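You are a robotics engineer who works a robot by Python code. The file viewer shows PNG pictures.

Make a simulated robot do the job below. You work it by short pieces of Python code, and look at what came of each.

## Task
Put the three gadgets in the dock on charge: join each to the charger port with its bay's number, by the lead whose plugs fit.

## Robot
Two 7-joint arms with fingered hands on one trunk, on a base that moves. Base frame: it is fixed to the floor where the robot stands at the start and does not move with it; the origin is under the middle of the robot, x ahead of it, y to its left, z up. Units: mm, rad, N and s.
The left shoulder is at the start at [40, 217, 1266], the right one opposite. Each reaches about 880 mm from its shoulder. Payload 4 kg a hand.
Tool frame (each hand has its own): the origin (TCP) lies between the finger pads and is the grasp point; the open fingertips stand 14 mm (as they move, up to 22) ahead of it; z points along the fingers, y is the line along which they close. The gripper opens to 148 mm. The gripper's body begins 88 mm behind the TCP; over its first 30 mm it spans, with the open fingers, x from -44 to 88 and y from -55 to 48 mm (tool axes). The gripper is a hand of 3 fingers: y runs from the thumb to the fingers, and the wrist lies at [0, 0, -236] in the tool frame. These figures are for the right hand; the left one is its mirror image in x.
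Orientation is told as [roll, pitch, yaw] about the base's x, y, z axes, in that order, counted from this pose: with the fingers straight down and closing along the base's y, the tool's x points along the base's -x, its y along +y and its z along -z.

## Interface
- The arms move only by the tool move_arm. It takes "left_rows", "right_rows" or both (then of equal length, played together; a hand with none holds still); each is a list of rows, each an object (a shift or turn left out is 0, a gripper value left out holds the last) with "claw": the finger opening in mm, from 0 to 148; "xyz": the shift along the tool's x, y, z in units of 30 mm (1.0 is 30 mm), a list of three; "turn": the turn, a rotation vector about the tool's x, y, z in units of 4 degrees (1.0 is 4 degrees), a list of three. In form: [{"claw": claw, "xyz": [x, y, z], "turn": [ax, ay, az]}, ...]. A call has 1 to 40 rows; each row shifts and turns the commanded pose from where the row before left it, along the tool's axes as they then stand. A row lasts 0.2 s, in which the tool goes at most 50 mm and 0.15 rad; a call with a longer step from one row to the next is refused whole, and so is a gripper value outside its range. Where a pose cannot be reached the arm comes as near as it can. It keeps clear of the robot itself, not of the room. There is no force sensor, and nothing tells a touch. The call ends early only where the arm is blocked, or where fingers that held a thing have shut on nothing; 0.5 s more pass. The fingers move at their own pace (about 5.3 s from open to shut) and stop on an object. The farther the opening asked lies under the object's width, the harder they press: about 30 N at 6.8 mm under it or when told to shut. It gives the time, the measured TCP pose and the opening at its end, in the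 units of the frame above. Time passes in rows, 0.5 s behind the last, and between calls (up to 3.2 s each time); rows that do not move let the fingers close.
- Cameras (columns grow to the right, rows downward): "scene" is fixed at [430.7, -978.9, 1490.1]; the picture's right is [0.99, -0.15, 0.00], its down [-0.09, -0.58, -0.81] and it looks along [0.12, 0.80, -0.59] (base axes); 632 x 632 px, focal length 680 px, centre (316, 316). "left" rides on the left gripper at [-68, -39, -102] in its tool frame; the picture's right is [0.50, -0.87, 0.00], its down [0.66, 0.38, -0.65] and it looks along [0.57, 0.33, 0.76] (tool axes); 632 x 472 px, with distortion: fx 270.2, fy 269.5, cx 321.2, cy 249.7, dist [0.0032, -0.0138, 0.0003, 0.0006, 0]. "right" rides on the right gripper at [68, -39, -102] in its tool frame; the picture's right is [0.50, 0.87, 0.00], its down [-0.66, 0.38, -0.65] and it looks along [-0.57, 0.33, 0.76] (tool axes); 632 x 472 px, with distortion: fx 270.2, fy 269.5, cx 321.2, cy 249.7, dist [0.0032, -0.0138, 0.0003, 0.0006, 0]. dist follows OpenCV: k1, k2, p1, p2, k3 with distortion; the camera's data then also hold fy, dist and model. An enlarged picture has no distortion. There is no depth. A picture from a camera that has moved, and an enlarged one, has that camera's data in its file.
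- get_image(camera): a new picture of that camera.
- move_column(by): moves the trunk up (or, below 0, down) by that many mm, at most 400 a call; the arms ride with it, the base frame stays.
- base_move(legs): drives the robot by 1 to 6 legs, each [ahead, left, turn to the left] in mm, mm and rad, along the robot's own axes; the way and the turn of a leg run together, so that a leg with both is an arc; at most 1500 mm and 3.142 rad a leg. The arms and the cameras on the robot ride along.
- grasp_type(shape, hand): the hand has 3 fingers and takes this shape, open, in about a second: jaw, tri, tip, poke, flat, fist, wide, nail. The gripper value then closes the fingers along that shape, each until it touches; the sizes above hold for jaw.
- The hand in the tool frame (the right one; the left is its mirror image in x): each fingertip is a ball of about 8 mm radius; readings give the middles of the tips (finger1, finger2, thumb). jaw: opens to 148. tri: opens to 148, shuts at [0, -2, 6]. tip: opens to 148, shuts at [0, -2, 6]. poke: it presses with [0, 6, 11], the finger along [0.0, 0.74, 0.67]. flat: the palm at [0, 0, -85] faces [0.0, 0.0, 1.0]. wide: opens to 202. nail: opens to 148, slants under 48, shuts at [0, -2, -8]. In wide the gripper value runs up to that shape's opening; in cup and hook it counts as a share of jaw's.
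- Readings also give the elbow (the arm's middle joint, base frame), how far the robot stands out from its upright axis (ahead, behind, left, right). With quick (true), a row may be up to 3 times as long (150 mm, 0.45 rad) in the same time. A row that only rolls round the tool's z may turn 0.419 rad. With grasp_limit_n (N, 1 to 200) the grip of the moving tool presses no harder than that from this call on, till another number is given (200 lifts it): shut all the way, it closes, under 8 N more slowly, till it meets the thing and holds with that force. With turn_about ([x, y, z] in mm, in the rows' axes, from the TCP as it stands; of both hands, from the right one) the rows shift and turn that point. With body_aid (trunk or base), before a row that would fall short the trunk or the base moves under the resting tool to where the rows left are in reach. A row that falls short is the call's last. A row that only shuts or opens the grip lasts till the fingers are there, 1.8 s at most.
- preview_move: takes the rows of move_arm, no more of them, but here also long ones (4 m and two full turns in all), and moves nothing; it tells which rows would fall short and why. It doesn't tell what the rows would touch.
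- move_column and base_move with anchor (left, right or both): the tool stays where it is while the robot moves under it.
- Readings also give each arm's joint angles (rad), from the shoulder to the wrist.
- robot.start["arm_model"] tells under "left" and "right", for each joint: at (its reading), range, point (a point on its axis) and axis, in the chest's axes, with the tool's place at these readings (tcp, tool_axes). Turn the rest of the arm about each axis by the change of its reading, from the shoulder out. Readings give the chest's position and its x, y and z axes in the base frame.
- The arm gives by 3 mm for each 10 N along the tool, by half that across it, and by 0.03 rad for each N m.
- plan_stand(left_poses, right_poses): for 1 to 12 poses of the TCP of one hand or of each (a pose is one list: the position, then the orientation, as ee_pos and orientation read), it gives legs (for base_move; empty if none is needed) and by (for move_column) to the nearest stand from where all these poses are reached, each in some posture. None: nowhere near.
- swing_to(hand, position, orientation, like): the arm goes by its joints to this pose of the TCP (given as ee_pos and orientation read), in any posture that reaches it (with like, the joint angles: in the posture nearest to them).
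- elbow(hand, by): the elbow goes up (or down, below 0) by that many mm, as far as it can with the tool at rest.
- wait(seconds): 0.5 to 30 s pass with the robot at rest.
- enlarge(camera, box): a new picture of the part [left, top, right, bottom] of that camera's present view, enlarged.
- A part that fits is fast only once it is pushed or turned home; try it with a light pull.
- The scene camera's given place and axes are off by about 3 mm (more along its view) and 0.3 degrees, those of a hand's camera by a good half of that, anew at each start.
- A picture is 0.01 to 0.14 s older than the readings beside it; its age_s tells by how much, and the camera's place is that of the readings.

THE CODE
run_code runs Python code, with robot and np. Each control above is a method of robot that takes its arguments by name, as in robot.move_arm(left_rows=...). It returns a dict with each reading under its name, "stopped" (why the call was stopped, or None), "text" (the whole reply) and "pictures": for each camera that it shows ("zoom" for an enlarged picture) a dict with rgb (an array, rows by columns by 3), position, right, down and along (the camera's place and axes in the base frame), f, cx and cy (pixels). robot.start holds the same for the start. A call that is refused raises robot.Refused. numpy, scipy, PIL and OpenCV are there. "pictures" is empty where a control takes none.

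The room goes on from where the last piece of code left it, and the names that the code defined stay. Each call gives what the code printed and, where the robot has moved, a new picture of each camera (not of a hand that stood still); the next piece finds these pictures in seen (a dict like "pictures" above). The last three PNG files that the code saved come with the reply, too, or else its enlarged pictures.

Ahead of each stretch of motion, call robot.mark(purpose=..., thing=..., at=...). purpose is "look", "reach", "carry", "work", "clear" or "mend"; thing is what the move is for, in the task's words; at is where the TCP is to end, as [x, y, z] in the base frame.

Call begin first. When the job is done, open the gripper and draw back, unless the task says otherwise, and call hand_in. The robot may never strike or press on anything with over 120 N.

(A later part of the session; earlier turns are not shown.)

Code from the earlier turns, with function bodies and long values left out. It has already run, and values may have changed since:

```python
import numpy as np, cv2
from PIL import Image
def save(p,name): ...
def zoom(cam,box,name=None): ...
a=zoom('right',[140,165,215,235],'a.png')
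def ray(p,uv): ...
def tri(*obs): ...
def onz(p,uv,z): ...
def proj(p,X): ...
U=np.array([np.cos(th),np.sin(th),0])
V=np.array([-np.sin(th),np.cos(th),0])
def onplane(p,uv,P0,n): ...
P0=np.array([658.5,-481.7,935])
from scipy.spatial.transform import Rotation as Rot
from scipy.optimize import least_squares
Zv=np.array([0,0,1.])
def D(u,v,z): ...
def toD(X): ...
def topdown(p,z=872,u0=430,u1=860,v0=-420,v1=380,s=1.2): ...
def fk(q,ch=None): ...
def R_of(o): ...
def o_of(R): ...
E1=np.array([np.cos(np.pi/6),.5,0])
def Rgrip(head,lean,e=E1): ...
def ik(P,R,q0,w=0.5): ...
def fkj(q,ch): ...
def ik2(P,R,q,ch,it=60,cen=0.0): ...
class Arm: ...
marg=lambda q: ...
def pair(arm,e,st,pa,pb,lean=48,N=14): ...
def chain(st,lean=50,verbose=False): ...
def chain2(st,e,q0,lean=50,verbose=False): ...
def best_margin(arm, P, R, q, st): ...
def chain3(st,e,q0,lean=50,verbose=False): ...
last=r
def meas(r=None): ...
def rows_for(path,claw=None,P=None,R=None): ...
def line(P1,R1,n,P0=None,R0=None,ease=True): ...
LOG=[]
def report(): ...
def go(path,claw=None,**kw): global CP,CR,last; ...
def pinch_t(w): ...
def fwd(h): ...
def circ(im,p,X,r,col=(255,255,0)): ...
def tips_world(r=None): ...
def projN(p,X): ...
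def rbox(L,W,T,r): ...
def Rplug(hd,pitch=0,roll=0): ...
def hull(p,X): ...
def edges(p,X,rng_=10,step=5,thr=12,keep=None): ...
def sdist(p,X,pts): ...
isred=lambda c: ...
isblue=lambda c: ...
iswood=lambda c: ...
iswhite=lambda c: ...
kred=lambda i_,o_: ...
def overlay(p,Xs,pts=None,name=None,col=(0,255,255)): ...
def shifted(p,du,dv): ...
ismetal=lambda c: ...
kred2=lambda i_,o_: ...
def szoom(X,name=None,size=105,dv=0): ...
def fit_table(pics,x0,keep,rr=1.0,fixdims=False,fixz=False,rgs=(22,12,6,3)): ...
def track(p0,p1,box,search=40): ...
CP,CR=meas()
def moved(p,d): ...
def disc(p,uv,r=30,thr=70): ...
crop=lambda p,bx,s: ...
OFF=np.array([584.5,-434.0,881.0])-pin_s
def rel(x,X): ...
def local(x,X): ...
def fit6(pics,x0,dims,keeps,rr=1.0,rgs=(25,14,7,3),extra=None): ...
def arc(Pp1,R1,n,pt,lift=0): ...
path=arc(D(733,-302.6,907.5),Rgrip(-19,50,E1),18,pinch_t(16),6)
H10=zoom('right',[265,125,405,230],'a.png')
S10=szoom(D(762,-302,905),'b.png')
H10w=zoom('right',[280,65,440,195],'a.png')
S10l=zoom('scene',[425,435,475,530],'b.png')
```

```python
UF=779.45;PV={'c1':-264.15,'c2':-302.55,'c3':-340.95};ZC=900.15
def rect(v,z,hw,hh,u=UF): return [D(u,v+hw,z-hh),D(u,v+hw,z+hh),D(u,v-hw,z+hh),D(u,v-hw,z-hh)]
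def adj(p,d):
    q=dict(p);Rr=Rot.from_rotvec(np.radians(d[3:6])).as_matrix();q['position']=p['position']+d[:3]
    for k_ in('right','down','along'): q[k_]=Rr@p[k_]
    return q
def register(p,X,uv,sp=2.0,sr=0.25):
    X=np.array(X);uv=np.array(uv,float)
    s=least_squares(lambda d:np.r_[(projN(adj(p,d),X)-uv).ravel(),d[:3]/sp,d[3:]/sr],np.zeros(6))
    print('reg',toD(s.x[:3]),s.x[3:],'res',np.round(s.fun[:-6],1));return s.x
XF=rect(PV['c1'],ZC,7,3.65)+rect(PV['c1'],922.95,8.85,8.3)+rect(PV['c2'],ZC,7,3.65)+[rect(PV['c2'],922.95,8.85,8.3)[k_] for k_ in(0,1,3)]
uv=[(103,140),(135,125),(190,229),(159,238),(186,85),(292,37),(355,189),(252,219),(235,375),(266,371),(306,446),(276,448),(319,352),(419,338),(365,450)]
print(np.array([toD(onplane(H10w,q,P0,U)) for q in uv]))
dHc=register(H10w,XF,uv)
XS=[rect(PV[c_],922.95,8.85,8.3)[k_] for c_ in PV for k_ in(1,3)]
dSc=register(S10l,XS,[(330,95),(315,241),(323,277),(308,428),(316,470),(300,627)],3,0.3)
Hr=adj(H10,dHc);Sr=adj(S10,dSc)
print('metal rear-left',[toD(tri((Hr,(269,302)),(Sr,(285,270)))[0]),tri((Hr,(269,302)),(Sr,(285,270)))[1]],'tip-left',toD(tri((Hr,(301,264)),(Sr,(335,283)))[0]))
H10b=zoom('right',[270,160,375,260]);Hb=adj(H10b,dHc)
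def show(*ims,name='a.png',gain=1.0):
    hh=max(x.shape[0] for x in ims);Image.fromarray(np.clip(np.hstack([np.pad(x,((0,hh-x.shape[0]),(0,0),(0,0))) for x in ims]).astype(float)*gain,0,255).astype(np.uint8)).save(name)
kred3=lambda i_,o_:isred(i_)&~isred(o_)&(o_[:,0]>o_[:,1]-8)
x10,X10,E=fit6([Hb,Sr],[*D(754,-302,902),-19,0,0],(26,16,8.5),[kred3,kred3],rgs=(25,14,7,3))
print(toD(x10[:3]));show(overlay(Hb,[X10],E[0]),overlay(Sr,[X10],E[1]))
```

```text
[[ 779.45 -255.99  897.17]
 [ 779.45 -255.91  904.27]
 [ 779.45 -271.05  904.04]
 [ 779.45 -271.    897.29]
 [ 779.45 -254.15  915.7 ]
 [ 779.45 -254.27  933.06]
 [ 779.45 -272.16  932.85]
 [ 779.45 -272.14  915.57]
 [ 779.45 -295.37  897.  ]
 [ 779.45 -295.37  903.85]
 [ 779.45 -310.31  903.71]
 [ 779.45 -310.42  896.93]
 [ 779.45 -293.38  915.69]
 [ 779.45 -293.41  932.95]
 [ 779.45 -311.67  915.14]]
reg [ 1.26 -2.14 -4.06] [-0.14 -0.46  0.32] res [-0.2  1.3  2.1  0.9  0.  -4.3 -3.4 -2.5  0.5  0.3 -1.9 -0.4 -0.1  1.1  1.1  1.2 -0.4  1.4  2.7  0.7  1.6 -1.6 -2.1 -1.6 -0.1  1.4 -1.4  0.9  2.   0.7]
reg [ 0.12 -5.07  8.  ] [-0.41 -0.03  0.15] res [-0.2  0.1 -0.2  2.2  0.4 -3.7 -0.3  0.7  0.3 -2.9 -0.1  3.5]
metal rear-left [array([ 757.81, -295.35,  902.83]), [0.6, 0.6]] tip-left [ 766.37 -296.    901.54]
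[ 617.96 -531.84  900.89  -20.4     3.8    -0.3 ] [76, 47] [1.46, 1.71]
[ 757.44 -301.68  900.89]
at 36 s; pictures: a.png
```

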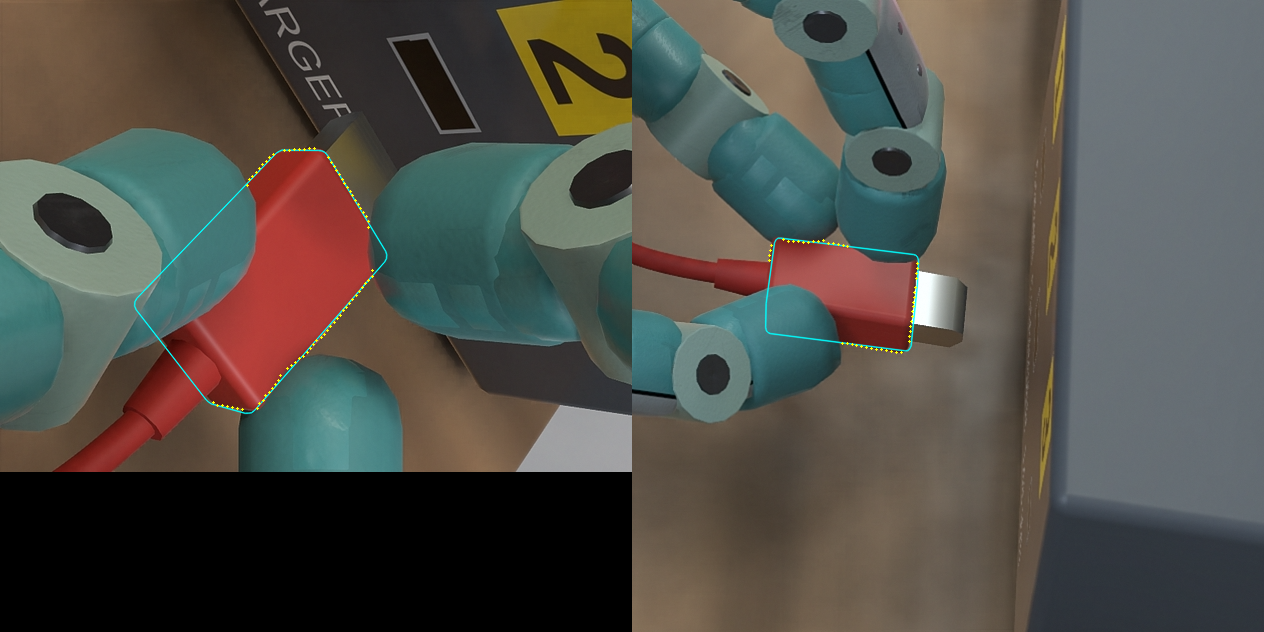

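```python
PV={'c1':-264.55,'c2':-302.55,'c3':-340.55}
portA=lambda c_:rect(PV[c_],ZC,7.25,3.35)
label=lambda c_:rect(PV[c_],ZC+22.7,8.68,8.3)
XF=portA('c1')+label('c1')+portA('c2')+[label('c2')[k_] for k_ in(0,1,3)]
dHc=register(H10w,XF,uv,3,0.15)
XS=[label(c_)[k_] for c_ in PV for k_ in(1,3)]
dSc=register(S10l,XS,[(330,95),(315,241),(323,277),(308,428),(316,470),(300,627)],1,0.05)
Hb=adj(H10b,dHc);Sr=adj(S10,dSc);Hr=adj(H10,dHc)
x10,X10,E=fit6([Hb,Sr],x10,(26,16,8.5),[kred3,kred3],rgs=(14,7,3));print(toD(x10[:3]))
for uh,us in (((269,302),(285,270)),((301,264),(335,283))):
    T=tri((Hr,uh),(Sr,us));print(toD(T[0]),T[1])
T=tri((Hb,(143,423)),(Sr,(85,274)));print('boot end',toD(T[0]),T[1])
show(overlay(Hb,[X10],E[0]),overlay(Sr,[X10],E[1]))
print([toD(X) for X in tips_world()])
```

```text
reg [ 2.57 -2.73 -4.58] [-0.02 -0.26  0.24] res [-0.3 -1.2 -0.7 -0.5 -0.3 -1.6 -1.  -0.8  0.5  1.5 -1.2  0.7  0.1  0.6  0.7  0.8 -0.1 -0.9  0.4 -1.2  1.2 -0.4  0.1 -0.7  0.1  1.7 -0.5  1.3  1.8 -0.1]
reg [ 0.87 -2.06 -0.87] [-0.1   0.01  0.01] res [-1.1  0.5 -0.7  2.9  0.1 -3.7 -0.1  0.9  0.8 -3.4  0.9  3.3]
[ 618.05 -531.9   900.98  -21.17    3.19   -1.71] [73, 48] [1.35, 1.24]
[ 757.55 -301.71  900.98]
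[ 757.96 -295.33  903.04] [0.51, 0.51]
[ 766.42 -295.99  901.74] [0.13, 0.13]
boot end [ 722.68 -300.75  900.32] [0.27, 0.27]
[array([ 746.32, -302.13,  926.03]), array([ 732.06, -315.72,  909.05]), array([ 732.94, -287.91,  909.07])]
at 36 s; pictures: a.png
```

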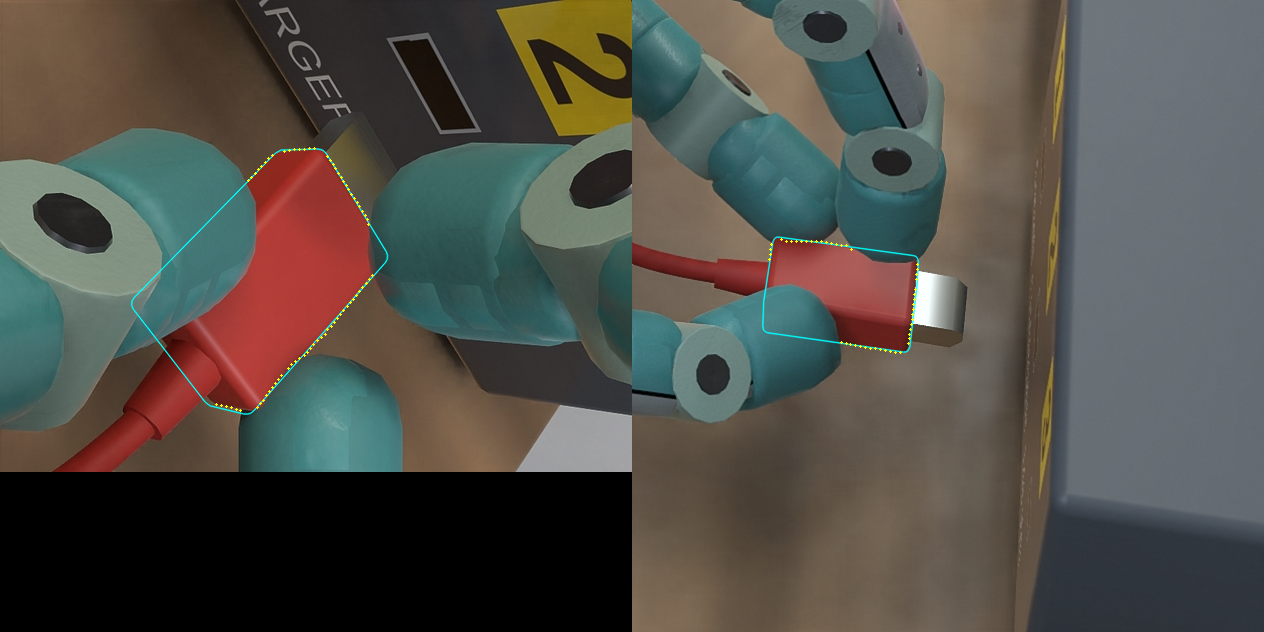

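```python
def nudge(d,about=None,yaw=0,pitch=0,roll=0):
    Rr=(Rot.from_rotvec(np.radians(yaw)*Zv)*Rot.from_rotvec(-np.radians(pitch)*V)*Rot.from_rotvec(np.radians(roll)*U)).as_matrix()
    c_=CP if about is None else about
    return c_+Rr@(CP-c_)+D(*d),Rr@CR
robot.mark(purpose='work',thing='red lead, wide plug into charger port 2',at=(CP+D(22,-1,-0.7)).tolist())
go(line(*nudge((11,-0.9,-0.7),D(765,-301.6,901),yaw=1.3),4))
def same(p,name=None):
    return zoom(p['cam'],p['box'],name)
_z=zoom
def zoom(cam,box,name=None):
    p=robot.enlarge(camera=cam,box=[int(x) for x in box])['pictures']['zoom'];p['cam']=cam;p['box']=list(box)
    if name: save(p,name)
    return p
H11=zoom('right',[270,150,375,250],'a.png');S11=szoom(D(762,-302,905),'b.png');H11w=zoom('right',[260,65,420,205],'c.png')
print(track(S10,S11,(255,268,340,355),80))
```

```text
t 37.3 stopped None | meas-cmd (U,V,z) [0.46 1.95 1.17] rot deg [ 0.15 -0.14  0.11] | open 16.0 tips [[11.3, 6.1, 4.2], [-14.0, 8.4, 5.5], [-0.2, -15.9, 5.9]] q [0.044, 1.749, -1.99, 1.381, -0.742, -1.051, -1.131] trunk [-436.0, 70.0]
[68.43  7.02  0.92]
at 38 s; pictures: scene, right, a.png, b.png, c.png
```

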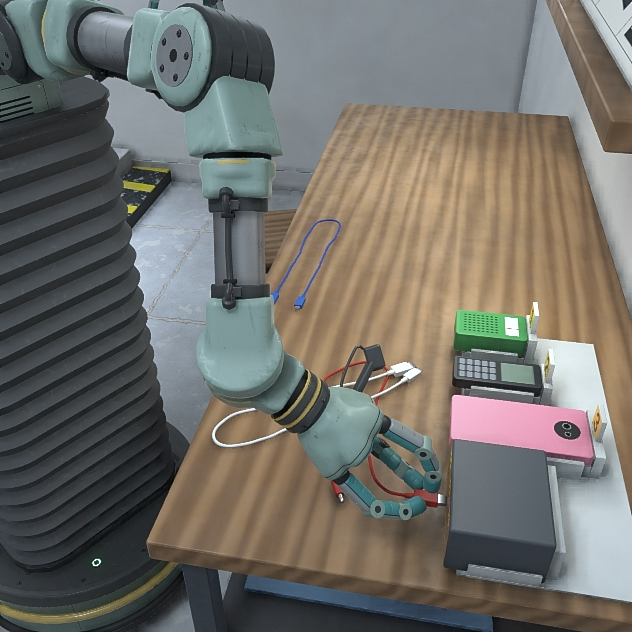

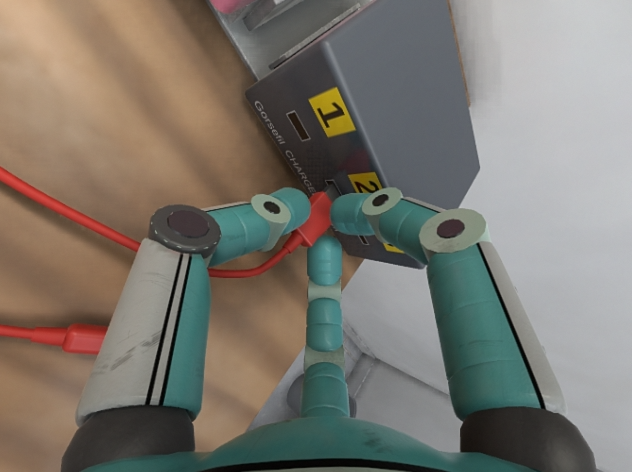

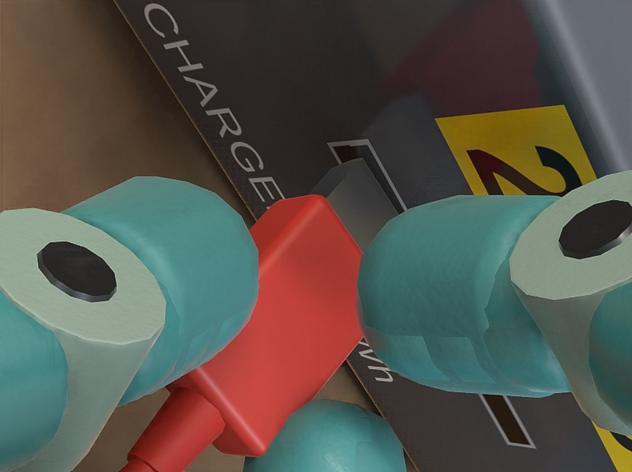

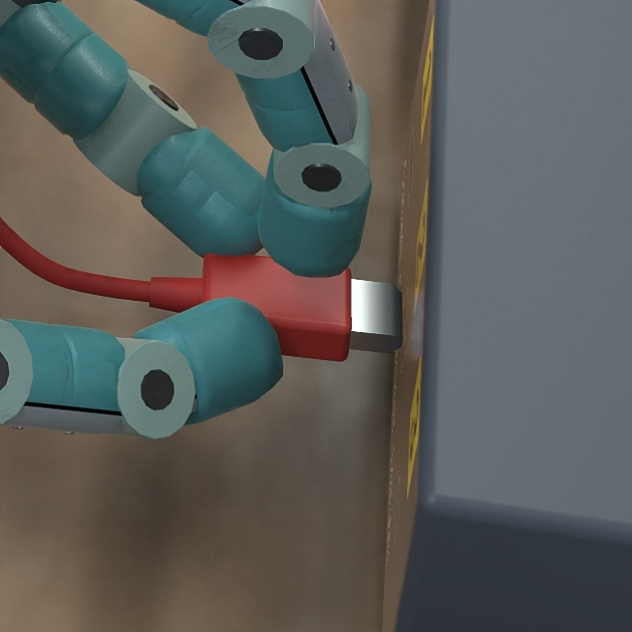

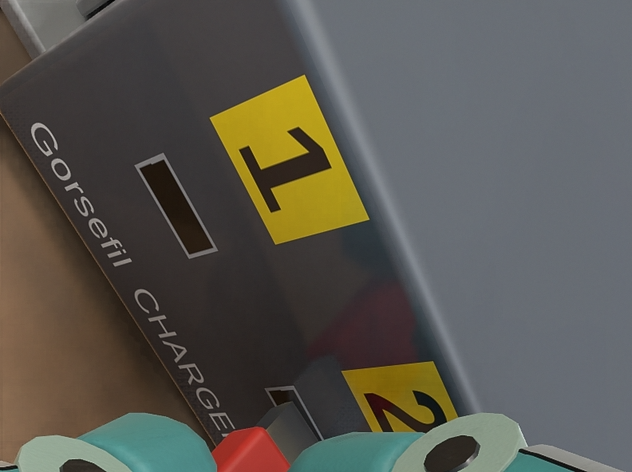

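```python
def conv(p,q,uv):
    return ((uv[0]-p['cx'])/p['f']*q['f']+q['cx'],(uv[1]-p['cy'])/p['f']*q['f']+q['cy'])
XF=portA('c1')+label('c1')+portA('c2')[:2]+label('c2')[:2]
uv=[(135,165),(163,153),(217,251),(190,259),(210,117),(305,75),(370,219),(276,245),conv(H11,H11w,(328,143)),conv(H11,H11w,(369,139)),conv(H11,H11w,(435,118)),conv(H11,H11w,(565,105))]
dH=register(H11w,XF,uv,3,0.15);Hb=adj(H11,dH);Sr=adj(S11,dSc)
x11,X11,E=fit6([Hb,Sr],[*D(769,-302.5,900.5),-19,3,0],(26,16,8.5),[kred3,kred3],rgs=(14,7,3));print(toD(x11[:3]))
for nm,uh,us in (('rear-left',(325,199),(351,279)),('tip-left',(362,159),(401,288)),('boot',(141,469),(151,292))):
    T=tri((Hb,uh),(Sr,us));print(nm,toD(T[0]),T[1])
show(overlay(Hb,[X11],E[0]),overlay(Sr,[X11,np.array(portA('c2'))],E[1]))
```

```text
reg [ 3.27 -3.37 -5.34] [ 0.06 -0.2   0.07] res [-0.4 -0.4  0.1 -0.8  1.4 -0.9 -0.4 -0.8 -0.4  1.1 -0.7  0.1 -0.1  1.1  0.1  0.1  0.1 -0.9 -0.2 -0.8  0.8  1.   0.   0.5]
[ 629.05 -536.55  901.94  -19.13    5.03   -6.85] [66, 44] [1.66, 1.27]
[ 769.47 -302.52  901.94]
rear-left [ 769.41 -295.98  903.79] [0.29, 0.29]
tip-left [ 777.72 -296.38  903.23] [0.36, 0.36]
boot [ 734.57 -302.46  900.11] [0.19, 0.19]
at 38 s; pictures: a.png
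```

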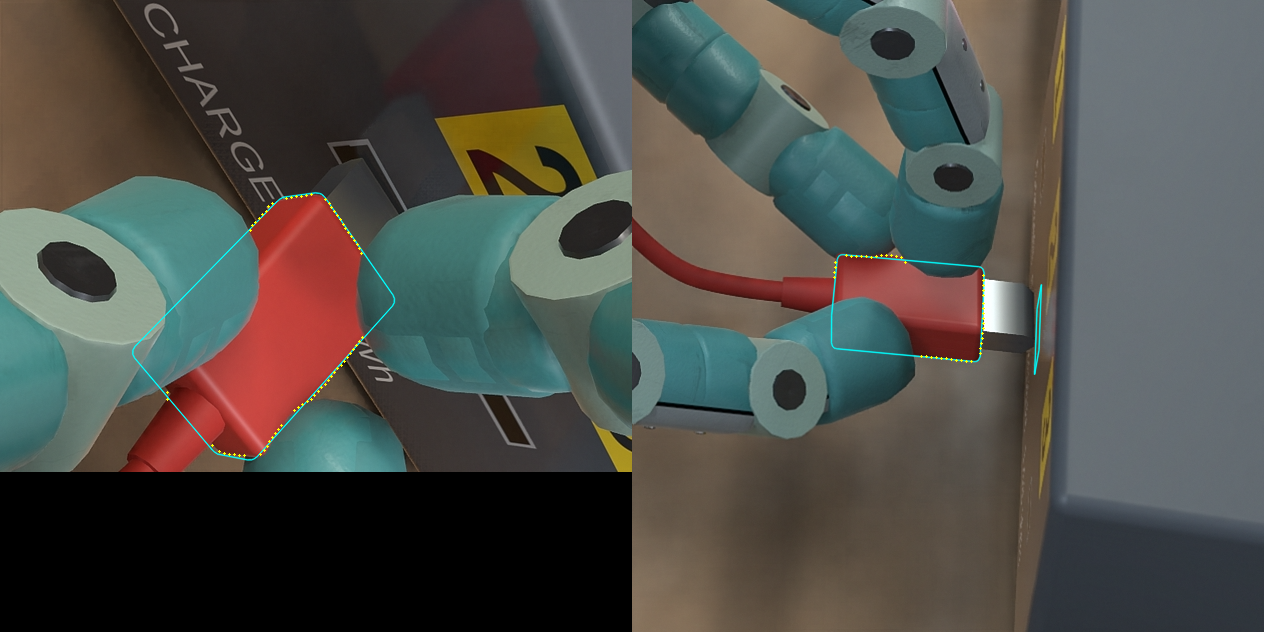

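```python
P1,R1=nudge((-0.3,0,-2.6),D(778,-302.4,902.4),pitch=-3,roll=3)
path=line(P1,R1,2,ease=False)+[(P1+D(k_,0,0),R1) for k_ in(1.5,3.5,5.5,7.5)]
go(path)
H12=same(H11,'a.png');S12=same(S11,'b.png')
```

```text
t 39.5 stopped None | meas-cmd (U,V,z) [ 1.87  0.19 -1.11] rot deg [-0.02 -0.05  0.26] | open 14.3 tips [[12.3, 7.4, 5.3], [-13.5, 7.6, 5.9], [-0.2, -15.9, 5.9]] q [0.033, 1.733, -1.995, 1.293, -0.878, -1.009, -0.963] trunk [-436.0, 70.0]
at 39 s; pictures: scene, right, a.png, b.png
```

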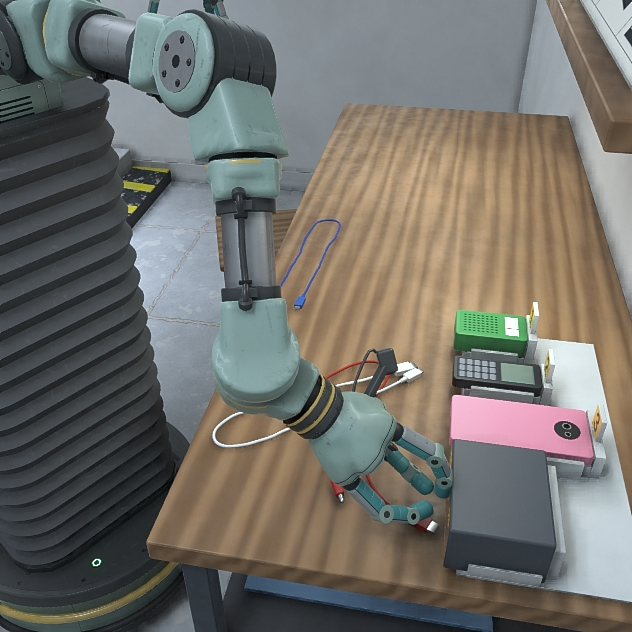

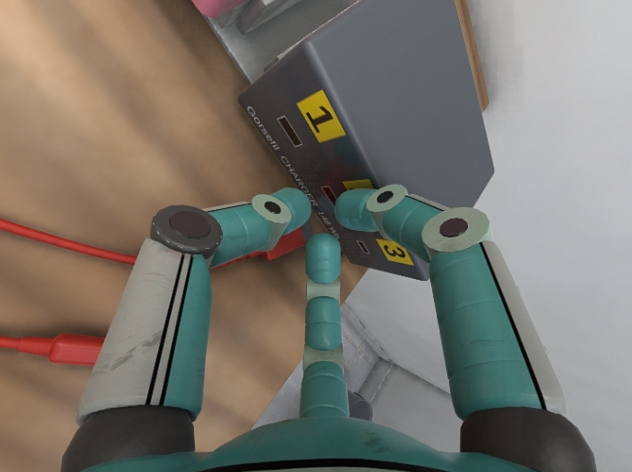

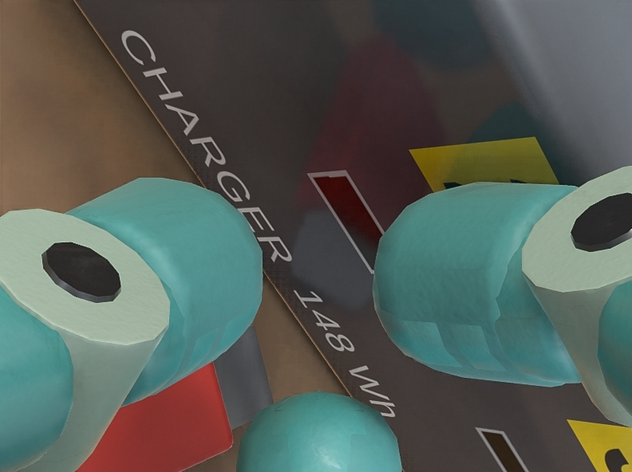

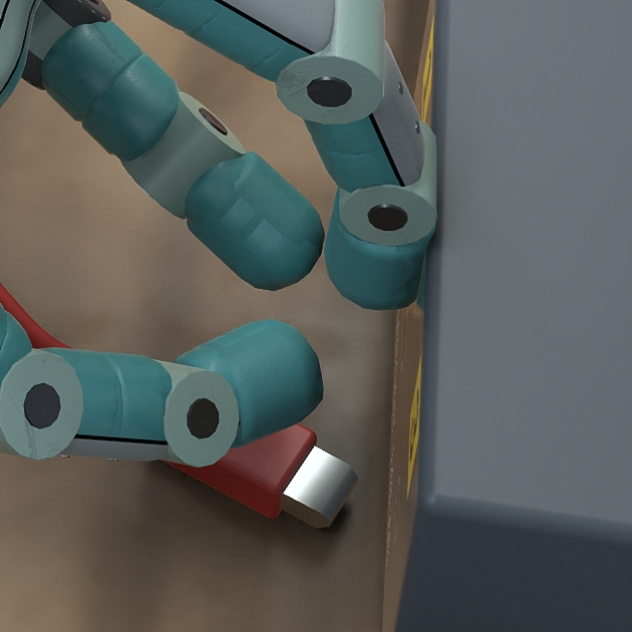

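```python
H12w=zoom('right',[250,65,420,290],'a.png')
H12x=zoom('right',[260,75,365,155],'b.png')
H12y=zoom('right',[330,215,435,295],'c.png')
print(projN(adj(H12x,dH),portA('c1')+label('c1')))
```

```text
[[ 97.24 247.26]
 [140.56 223.57]
 [250.75 398.33]
 [205.46 413.55]
 [209.19 159.2 ]
 [357.57  74.34]
 [497.47 339.06]
 [344.84 387.69]]
at 39 s; pictures: a.png, b.png, c.png
```

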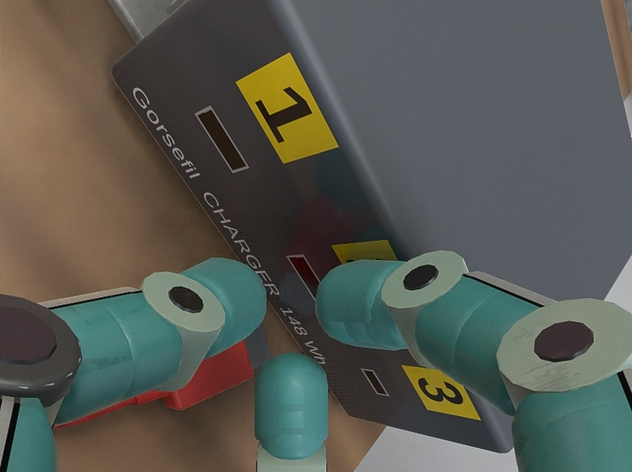

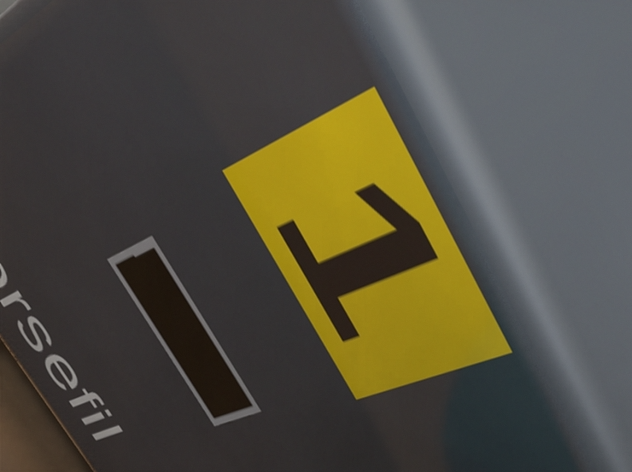

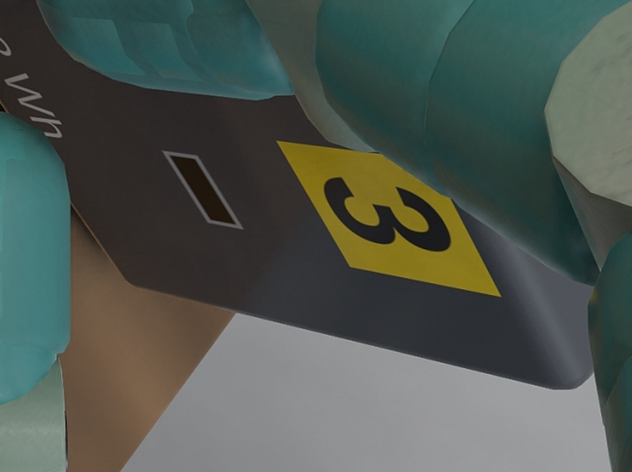

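```python
XF=portA('c1')+label('c1')+portA('c2')[:2]+label('c2')[:2]+[label('c3')[k_] for k_ in(0,2,3)]
uv=[(107,260),(152,236),(261,411),(215,426),(222,171),(374,87),(512,352),(357,400)]+[conv(H12,H12x,q) for q in[(307,173),(347,170),(410,150),(535,137)]]+[conv(H12y,H12x,q) for q in[(277,141),(501,297),(351,267)]]
dH12=register(H12x,XF,uv,5,0.5);C12=adj(H12x,dH12);C11=adj(H11,dH);C10=adj(H10,dHc)
camR=lambda p:np.array([p['right'],p['down'],p['along']]).T
def carry(pa,pb,X): return pb['position']+camR(pb)@np.linalg.solve(camR(pa),X-pa['position'])
tip=D(778,-302.4,902.4)
print('tip would be at',toD(carry(C11,C12,tip)),'commanded',toD(tip+D(7.2,0,-2.6)),'by readings',toD(carry(H11,H12,tip)))
tip=D(765,-301.6,901);print('10->11',toD(carry(C10,C11,tip)-tip),toD(carry(H10,H11,tip)-tip))
print('c3 frame',[toD(onplane(adj(H12y,dH12),q,P0,U)) for q in[(163,151),(198,155),(243,229),(209,223)]])
print('c1 inner',[toD(onplane(C12,q,P0,U)) for q in[(115,264),(154,248),(253,406),(217,417)]])
Sr=adj(S12,dSc);Hb=adj(H12,dH12)
for nm,(Hh,Ss,a1,b1,a2,b2) in {'10':(adj(H10b,dHc),adj(S10,dSc),(73,223),(104,82),(322,447),(163,335)),'11':(adj(H11,dH),adj(S11,dSc),(79,271),(164,98),(324,490),(236,348)),'12':(Hb,Sr,(81,271),(213,121),(318,483),(277,368))}.items():
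    T=tri((Hh,a1),(Ss,b1));T2=tri((Hh,a2),(Ss,b2));print(nm,'thumb disc',toD(T[0]),T[1],'f2 ball',toD(T2[0]),T2[1])
for CP_,CR_,r in LOG:
    P,R=meas(r);pc=r['pictures'].get('right')
    print(r['clock'],toD(P-CP_),None if pc is None else toD(pc['position']-CP_-CR_@np.array([68,-39.3,-102])),r['chest position'],np.array(r['chest axes'][2])*1000)
```

```text
reg [ 2.7  -2.67 -6.65] [-0.1  -0.57  0.36] res [ 0.6 -0.8 -0.1 -0.3 -0.1 -0.5 -0.2 -0.4  0.5  0.7  0.2  0.5 -0.1  0.2 -0.5  0.2  0.6  0.2 -1.4 -0.9 -0.8  0.8 -0.  -0.3  0.5  0.8  0.6 -1.   0.3  0.6]
tip would be at [ 785.49 -303.67  898.26] commanded [ 785.2 -302.4  899.8] by readings [ 784.68 -304.45  898.66]
10->11 [11.79 -0.88  0.18] [11.53 -0.01  1.13]
c3 frame [array([ 779.45, -335.37,  897.66]), array([ 779.45, -335.26,  902.55]), array([ 779.45, -346.09,  902.35]), array([ 779.45, -346.1 ,  897.63])]
c1 inner [array([ 779.45, -257.84,  897.3 ]), array([ 779.45, -258.1 ,  902.88]), array([ 779.45, -271.29,  902.9 ]), array([ 779.45, -271.21,  897.76])]
10 thumb disc [ 722.22 -272.45  919.71] [0.26, 0.26] f2 ball [ 736.03 -316.94  905.99] [1.16, 1.16]
11 thumb disc [ 733.39 -274.61  920.19] [0.42, 0.42] f2 ball [ 748.6  -317.98  906.57] [1.32, 1.32]
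12 thumb disc [ 742.23 -277.37  918.8 ] [0.09, 0.09] f2 ball [ 756.08 -318.24  903.27] [1.26, 1.26]
16.7 [-1.02  0.05  0.62] None [46.2, 118.9, 1265.6] [   4.3    0.1 1000. ]
18.1 [-0.07  0.53  0.77] None [46.1, 118.9, 1265.6] [   4.2    0.1 1000. ]
18.9 [-0.1   0.29  1.07] None [46.0, 119.2, 1265.6] [   4.1    0.4 1000. ]
21.0 [-0.19  0.57  1.37] None [46.0, 119.2, 1264.7] [   4.     0.6 1000. ]
24.4 [-0.38  0.27 -1.43] None [45.4, 117.9, 1264.1] [   4.3    0.  1000. ]
25.9 [-0.13  0.17  1.07] None [45.3, 118.1, 1264.1] [   4.2    0.2 1000. ]
27.1 [-0.57  0.22  0.87] None [45.2, 118.1, 1264.1] [   4.1    0.2 1000. ]
28.2 [-0.77  0.48  0.57] None [45.3, 118.0, 1264.1] [   4.1    0.1 1000. ]
29.2 [-0.92  1.06 -0.63] None [45.2, 118.3, 1264.1] [   4.1    0.4 1000. ]
30.4 [-0.89  1.28 -0.83] None [45.3, 118.0, 1264.1] [   4.2    0.1 1000. ]
31.7 [ 0.35  0.13 -0.93] None [45.3, 118.0, 1264.1] [   4.2    0.1 1000. ]
35.9 [-0.69  1.02  0.67] None [45.9, 118.4, 1264.8] [   3.8   -0.3 1000. ]
37.3 [0.46 1.95 1.17] None [46.0, 118.4, 1264.8] [   3.8   -0.4 1000. ]
39.5 [ 1.87  0.19 -1.11] None [46.4, 118.1, 1264.8] [   4.2   -0.6 1000. ]
at 39 s; pictures: none, as the robot has not moved
```

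```python
ZT=870.5
pA=[onz(S12,q,ZT+6.6) for q in[(314,445),(284,496)]];pB=[onz(S12,q,ZT+5.2) for q in[(357,475),(330,522)]]
fr=np.mean(pA,0);dv=np.mean(pB,0)-fr;hd0=np.degrees(np.arctan2(dv[1],dv[0]));print(toD(fr),hd0)
xn,Xn,E=fit_table([S12],[fr[0],fr[1],ZT,hd0,26,16,8.5],kred2,fixdims=True,fixz=True,rgs=(8,3));print(toD(xn[:3]))
LEAN=55
robot.mark(purpose='mend',thing='red lead, wide plug',at=(xn[:3]-21*fwd(xn[3])+[0,0,20]).tolist())
Rg=Rgrip(xn[3],LEAN,E1);Pp=xn[:3]-23*fwd(xn[3])+OFF+[0,0,11]
print(toD(CP+CR@pinch_t(16)),toD(Pp))
P1=CP+D(-8,0,1)
go([(P1,CR)]+line(Pp-Rg@pinch_t(16),Rg,6,P1,CR),claw=[16]+[26]*6)
H6=zoom('right',[250,165,390,295],'a.png');S6=szoom(D(750,-310,880),'b.png')
```

```text
[ 762.77 -313.9   877.1 ] -42.03812055004278
[ 618.93 -544.74  870.5   -42.77   26.     16.      8.5 ] [26] [0.64]
[ 762.56 -313.56  870.5 ]
[ 751.5  -304.45  905.87] [ 740.12 -308.02  892.  ]
t 41.4 stopped None | meas-cmd (U,V,z) [-1.27  1.53 -0.41] rot deg [-0.1  -0.06  0.19] | open 24.2 tips [[18.7, 10.3, 6.4], [-18.1, 11.1, 6.4], [0.1, -20.6, 6.0]] q [0.049, 1.758, -1.765, 1.566, -0.066, -0.946, -1.606] trunk [-436.0, 70.0]
at 41 s; pictures: scene, right, a.png, b.png
```

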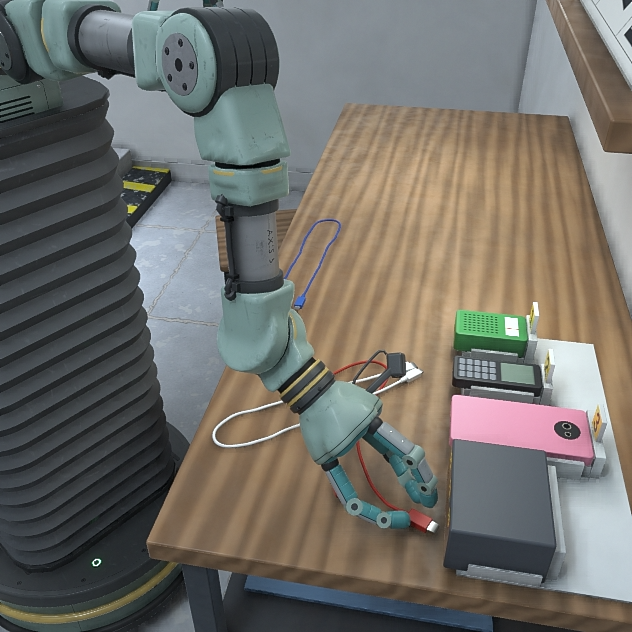

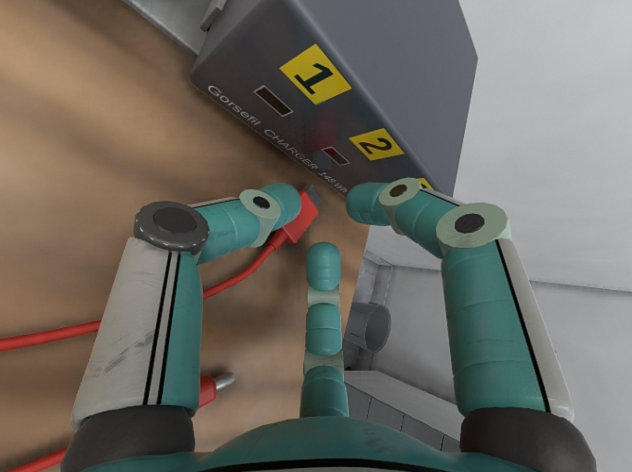

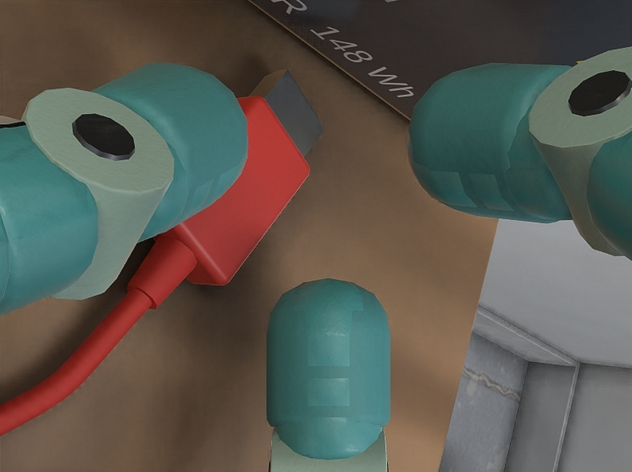

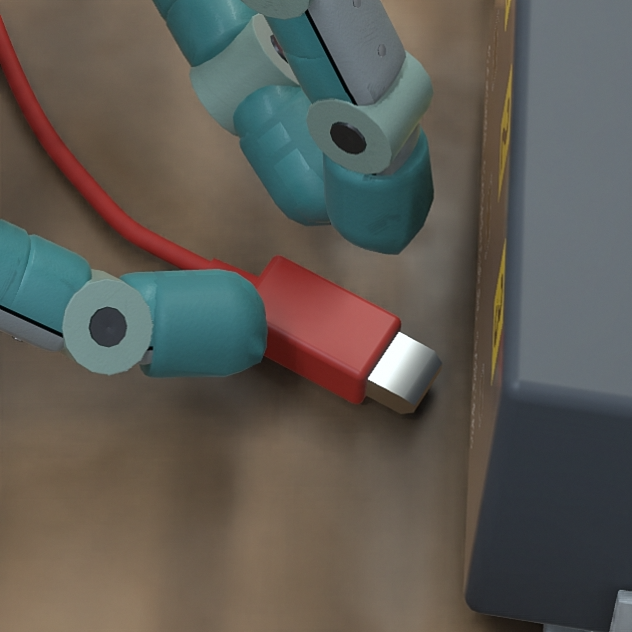

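```python
CAMT=Rgrip(0,50,E1).T@np.array([-51.0,66.6,105.0])+(-11*E1+6*Zv);print(CAMT)
RCT=np.array([[.5025,.8645,-.0006],[-.6537,.3795,-.6547],[-.5658,.3293,.7559]]).T
def hand_from_cam(p):
    R=Rot.from_matrix(camR(p)@np.linalg.inv(RCT)).as_matrix();return p['position']-R@CAMT,R
def ballmid(r): return -0.5*r*E1+6*Zv
xn,Xn,E=fit_table([S6],xn,kred2,fixdims=True,fixz=True,rgs=(8,3))
xh6,Xh6,E2=fit_table([H6],[xn[0],xn[1],873,xn[3],26,16,8.5],kred3,fixdims=True)
show(overlay(H6,[Xh6],E2[0]),overlay(S6,[Xn],E[0]))
P,R=hand_from_cam(H6);print('ball mid rel',rel(xh6,P+R@ballmid(21)),'cmd z',(CP+CR@ballmid(21))[2],'rot',np.degrees(Rot.from_matrix(R@CR.T).as_rotvec()))
Hc=moved(H6,xn[:3]-xh6[:3]);P,R=hand_from_cam(Hc)
T=tri((Hc,disc(H6,(104,136),40,80)),(S6,(281,48)));print('thumb disc in tool',R.T@(T[0]-P),T[1])
```

```text
[  65.04  -39.35 -100.56]
[ 618.25 -544.02  870.5   -42.68   26.     16.      8.5 ] [62] [1.32]
[ 617.17 -544.81  872.87  -43.6    26.     16.      8.5 ] [54] [0.3]
ball mid rel [-23.92  -0.62  20.64] cmd z 890.9661659146242 rot [-0.04 -0.09  0.11]
thumb disc in tool [  7.99 -32.09 -12.33] [0.04, 0.04]
at 41 s; pictures: a.png
```

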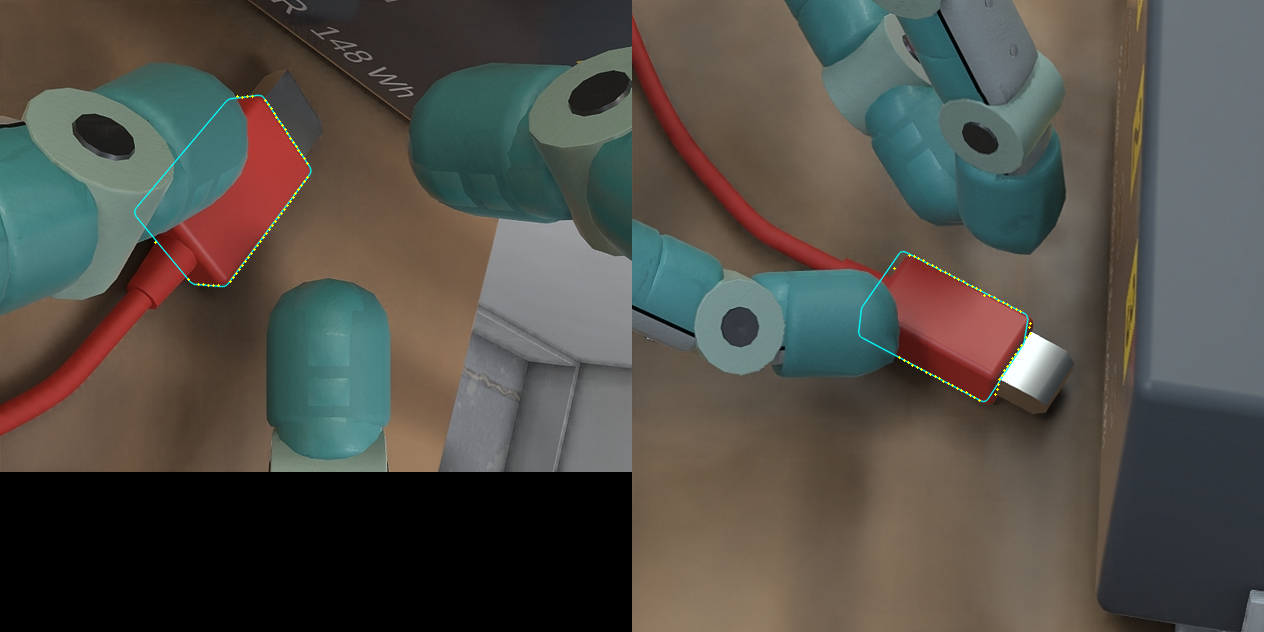

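```python
def lft(h): return np.cross(Zv,fwd(h))
hd=-43.4
Pp=CP+CR@pinch_t(16)+2.4*fwd(hd)+0.6*lft(hd)+[0,0,-11.6];Rg=Rgrip(hd,LEAN,E1)
go(line(Pp-Rg@pinch_t(16),Rg,4))
H7=zoom('right',[250,165,390,295],'c.png')
xh7,_,_=fit_table([H7],xh6,kred3,fixdims=True);P,R=hand_from_cam(H7);bm=rel(xh7,P+R@ballmid(21));print(bm,track(H6,H7,(30,85,170,205)),track(H6,H7,(275,300,385,455)))
if abs(bm[1])<1.5 and -23<bm[0]<-19:
    dz=-np.clip(bm[2]-9.3+1.5,0.5,3)
    go([(CP+[0,0,dz*s]-s*bm[1]*lft(hd),CR) for s in(0.4,0.8,1,1,1)],claw=12,grasp_limit_n=5)
    H8=zoom('right',[250,165,390,295],'a.png');S8=same(S6,'b.png')
```

```text
t 42.6 stopped None | meas-cmd (U,V,z) [-0.78  1.18  1.09] rot deg [-0.14 -0.07  0.21] | open 24.2 tips [[18.7, 10.3, 6.4], [-18.1, 11.1, 6.4], [0.1, -20.6, 6.0]] q [0.047, 1.726, -1.758, 1.525, -0.052, -0.93, -1.614] trunk [-436.0, 70.0]
[ 618.45 -545.72  872.82  -43.38   26.     16.      8.5 ] [69] [0.51]
[-20.25  -0.56   9.27] [0.83 0.68 0.99] [-0.03  0.07  0.99]
t 44.3 stopped None | meas-cmd (U,V,z) [1.29 1.05 0.66] rot deg [-0.16  0.1   0.25] | open 15.6 tips [[7.0, 4.1, 3.0], [-11.2, 9.3, 4.0], [0.0, -14.5, 4.2]] q [0.047, 1.723, -1.754, 1.525, -0.047, -0.934, -1.62] trunk [-436.0, 70.0]
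at 44 s; pictures: scene, right, c.png, a.png, b.png
```

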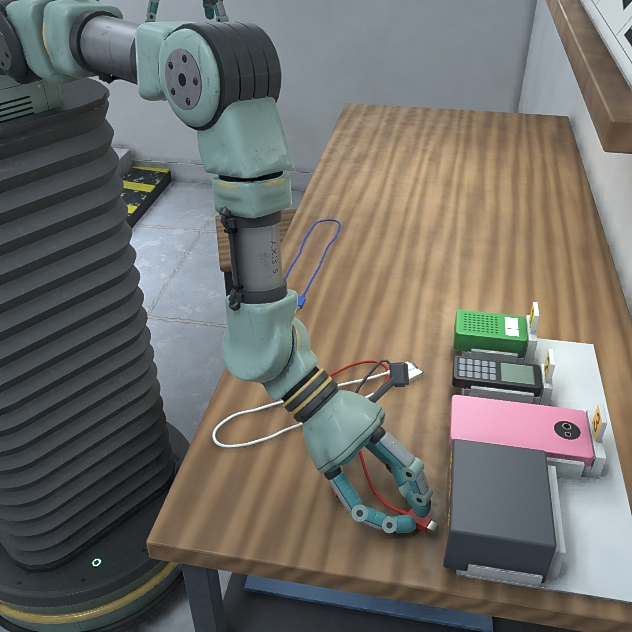

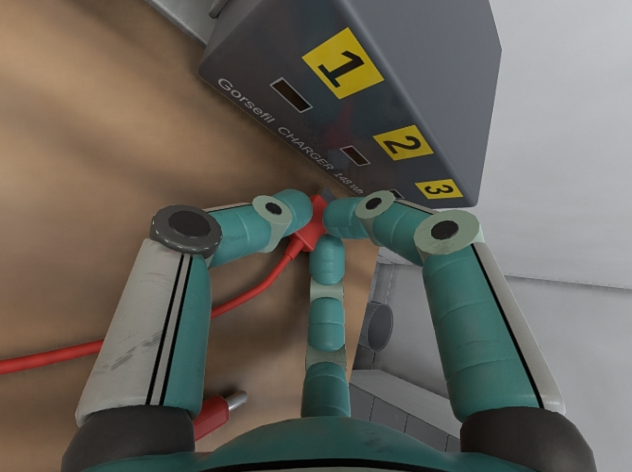

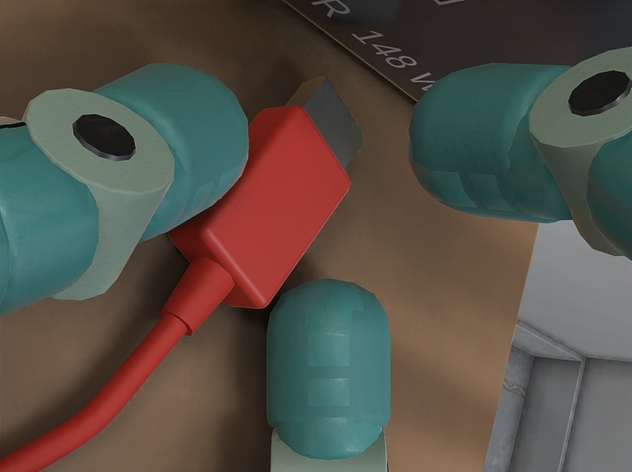

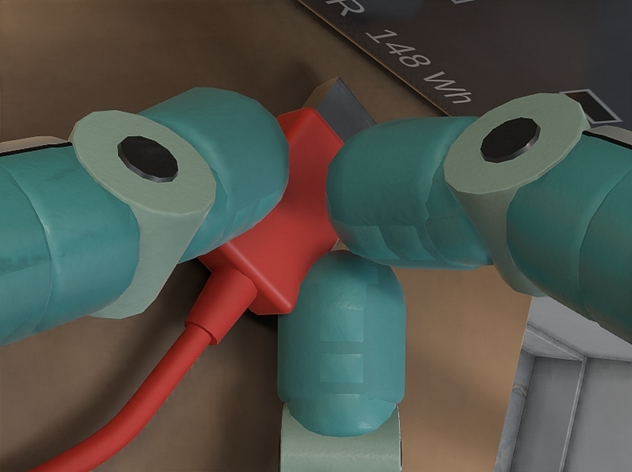

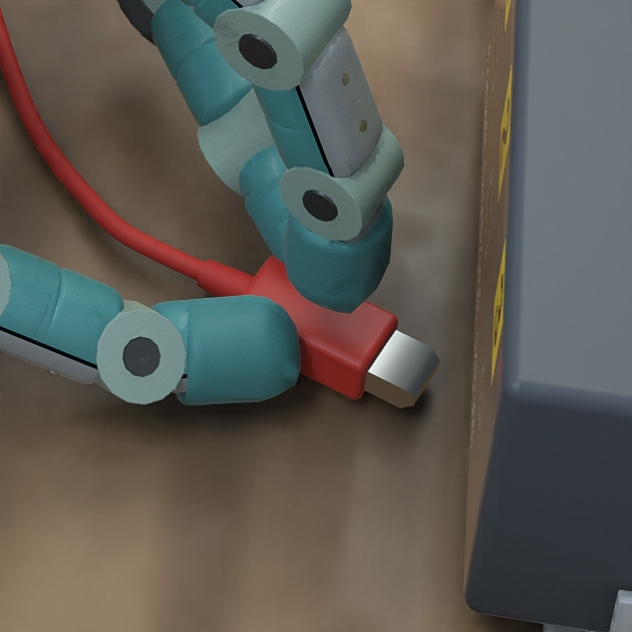

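```python
DA=(25.7,15.8,8.4)
xn,Xn,E=fit_table([S6],[*xn[:4],*DA],kred2,fixdims=True,fixz=True,rgs=(8,3))
Hc7=moved(H7,xn[:3]-xh7[:3]);sh_=track(H7,H8,(300,0,425,80));print(sh_)
Hc8=shifted(Hc7,sh_[0],sh_[1]);Hc8['rgb']=H8['rgb']
x8,X8,E=fit6([Hc8,S8],[*(xn[:3]+[0,0,4.25]),xn[3],0,0],DA,[kred3,kred3],rgs=(14,7,3));show(overlay(Hc8,[X8],E[0]),overlay(S8,[X8],E[1]))
for nm,a1,b1,a2,b2 in (('metal rear-left',(304,108),(400,331),(317,110),(397,329)),('tip-left',(327,77),(442,360),(338,77),(440,356)),('boot',(177,325),(213,270),(201,333),(201,275))):
    print(nm,rel(xn,tri((Hc7,a1),(S6,b1))[0]),rel(xn,tri((Hc8,a2),(S8,b2))[0]))
print('f2',rel(xn,tri((Hc8,(342,312)),(S8,(254,350)))[0]))
P,R=hand_from_cam(Hc7);print([rel(xn,P+[0,0,-1.3]+R@np.array(t)) for t in last['right_fingertips']])
```

```text
[ 618.32 -544.12  870.5   -43.21   25.7    15.81    8.4 ] [64] [1.52]
[14.61  0.    0.74]
[ 618.02 -544.16  875.82  -41.08    2.95   -6.44] [33, 31] [1.73, 1.41]
metal rear-left [1.15 6.12 6.64] [0.57 6.16 6.74]
tip-left [9.53 5.54 5.21] [8.87 6.06 5.27]
boot [-34.4    0.23   4.05] [-34.95  -1.83   4.37]
f2 [-18.05 -15.28  10.13]
[array([-12.04,  -0.55,  24.94]), array([-18.73, -14.16,  13.56]), array([-19.89,  12.06,  11.68])]
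at 44 s; pictures: a.png
```

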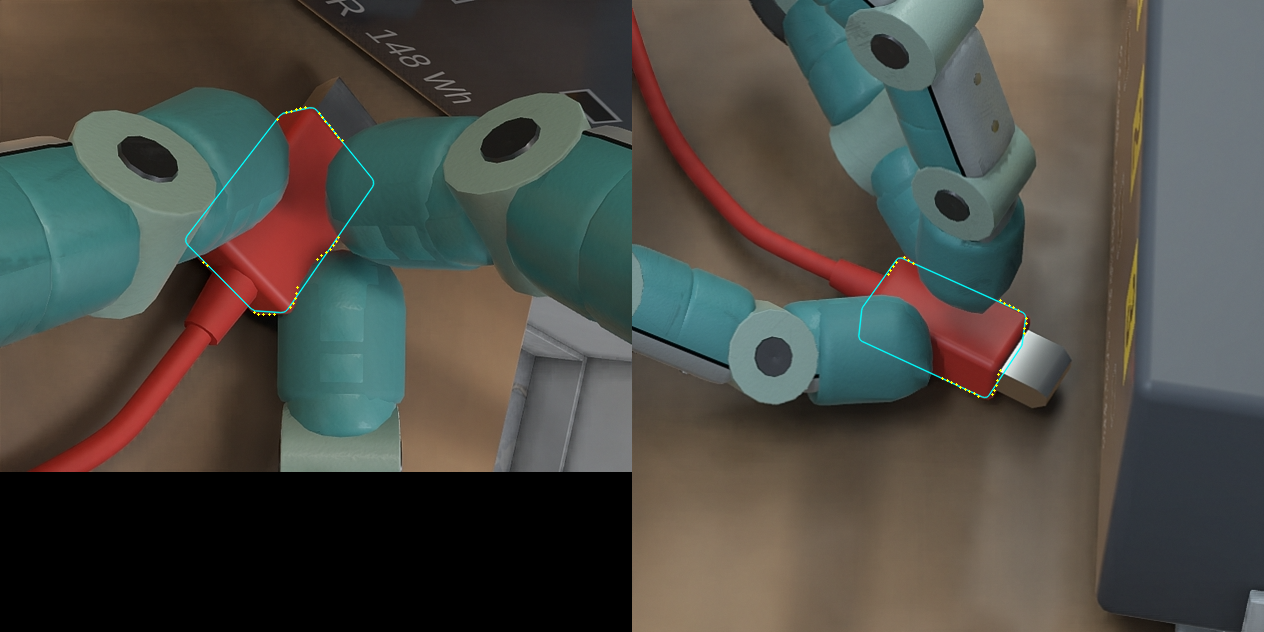

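```python
robot.mark(purpose='carry',thing='red lead, wide plug to charger port 2',at=D(750,-302,917).tolist())
go(line(CP+D(-2,1,10),CR,3))
H9=same(H8,'a.png');S9=same(S8,'b.png')
```

```text
t 45.3 stopped None | meas-cmd (U,V,z) [-0.38  0.58 -0.54] rot deg [-0.16  0.1   0.25] | open 15.6 tips [[7.0, 4.1, 3.0], [-12.9, 9.3, 5.1], [0.5, -14.8, 6.4]] q [0.045, 1.751, -1.752, 1.557, -0.051, -0.937, -1.621] trunk [-436.0, 70.0]
at 45 s; pictures: scene, right, a.png, b.png
```

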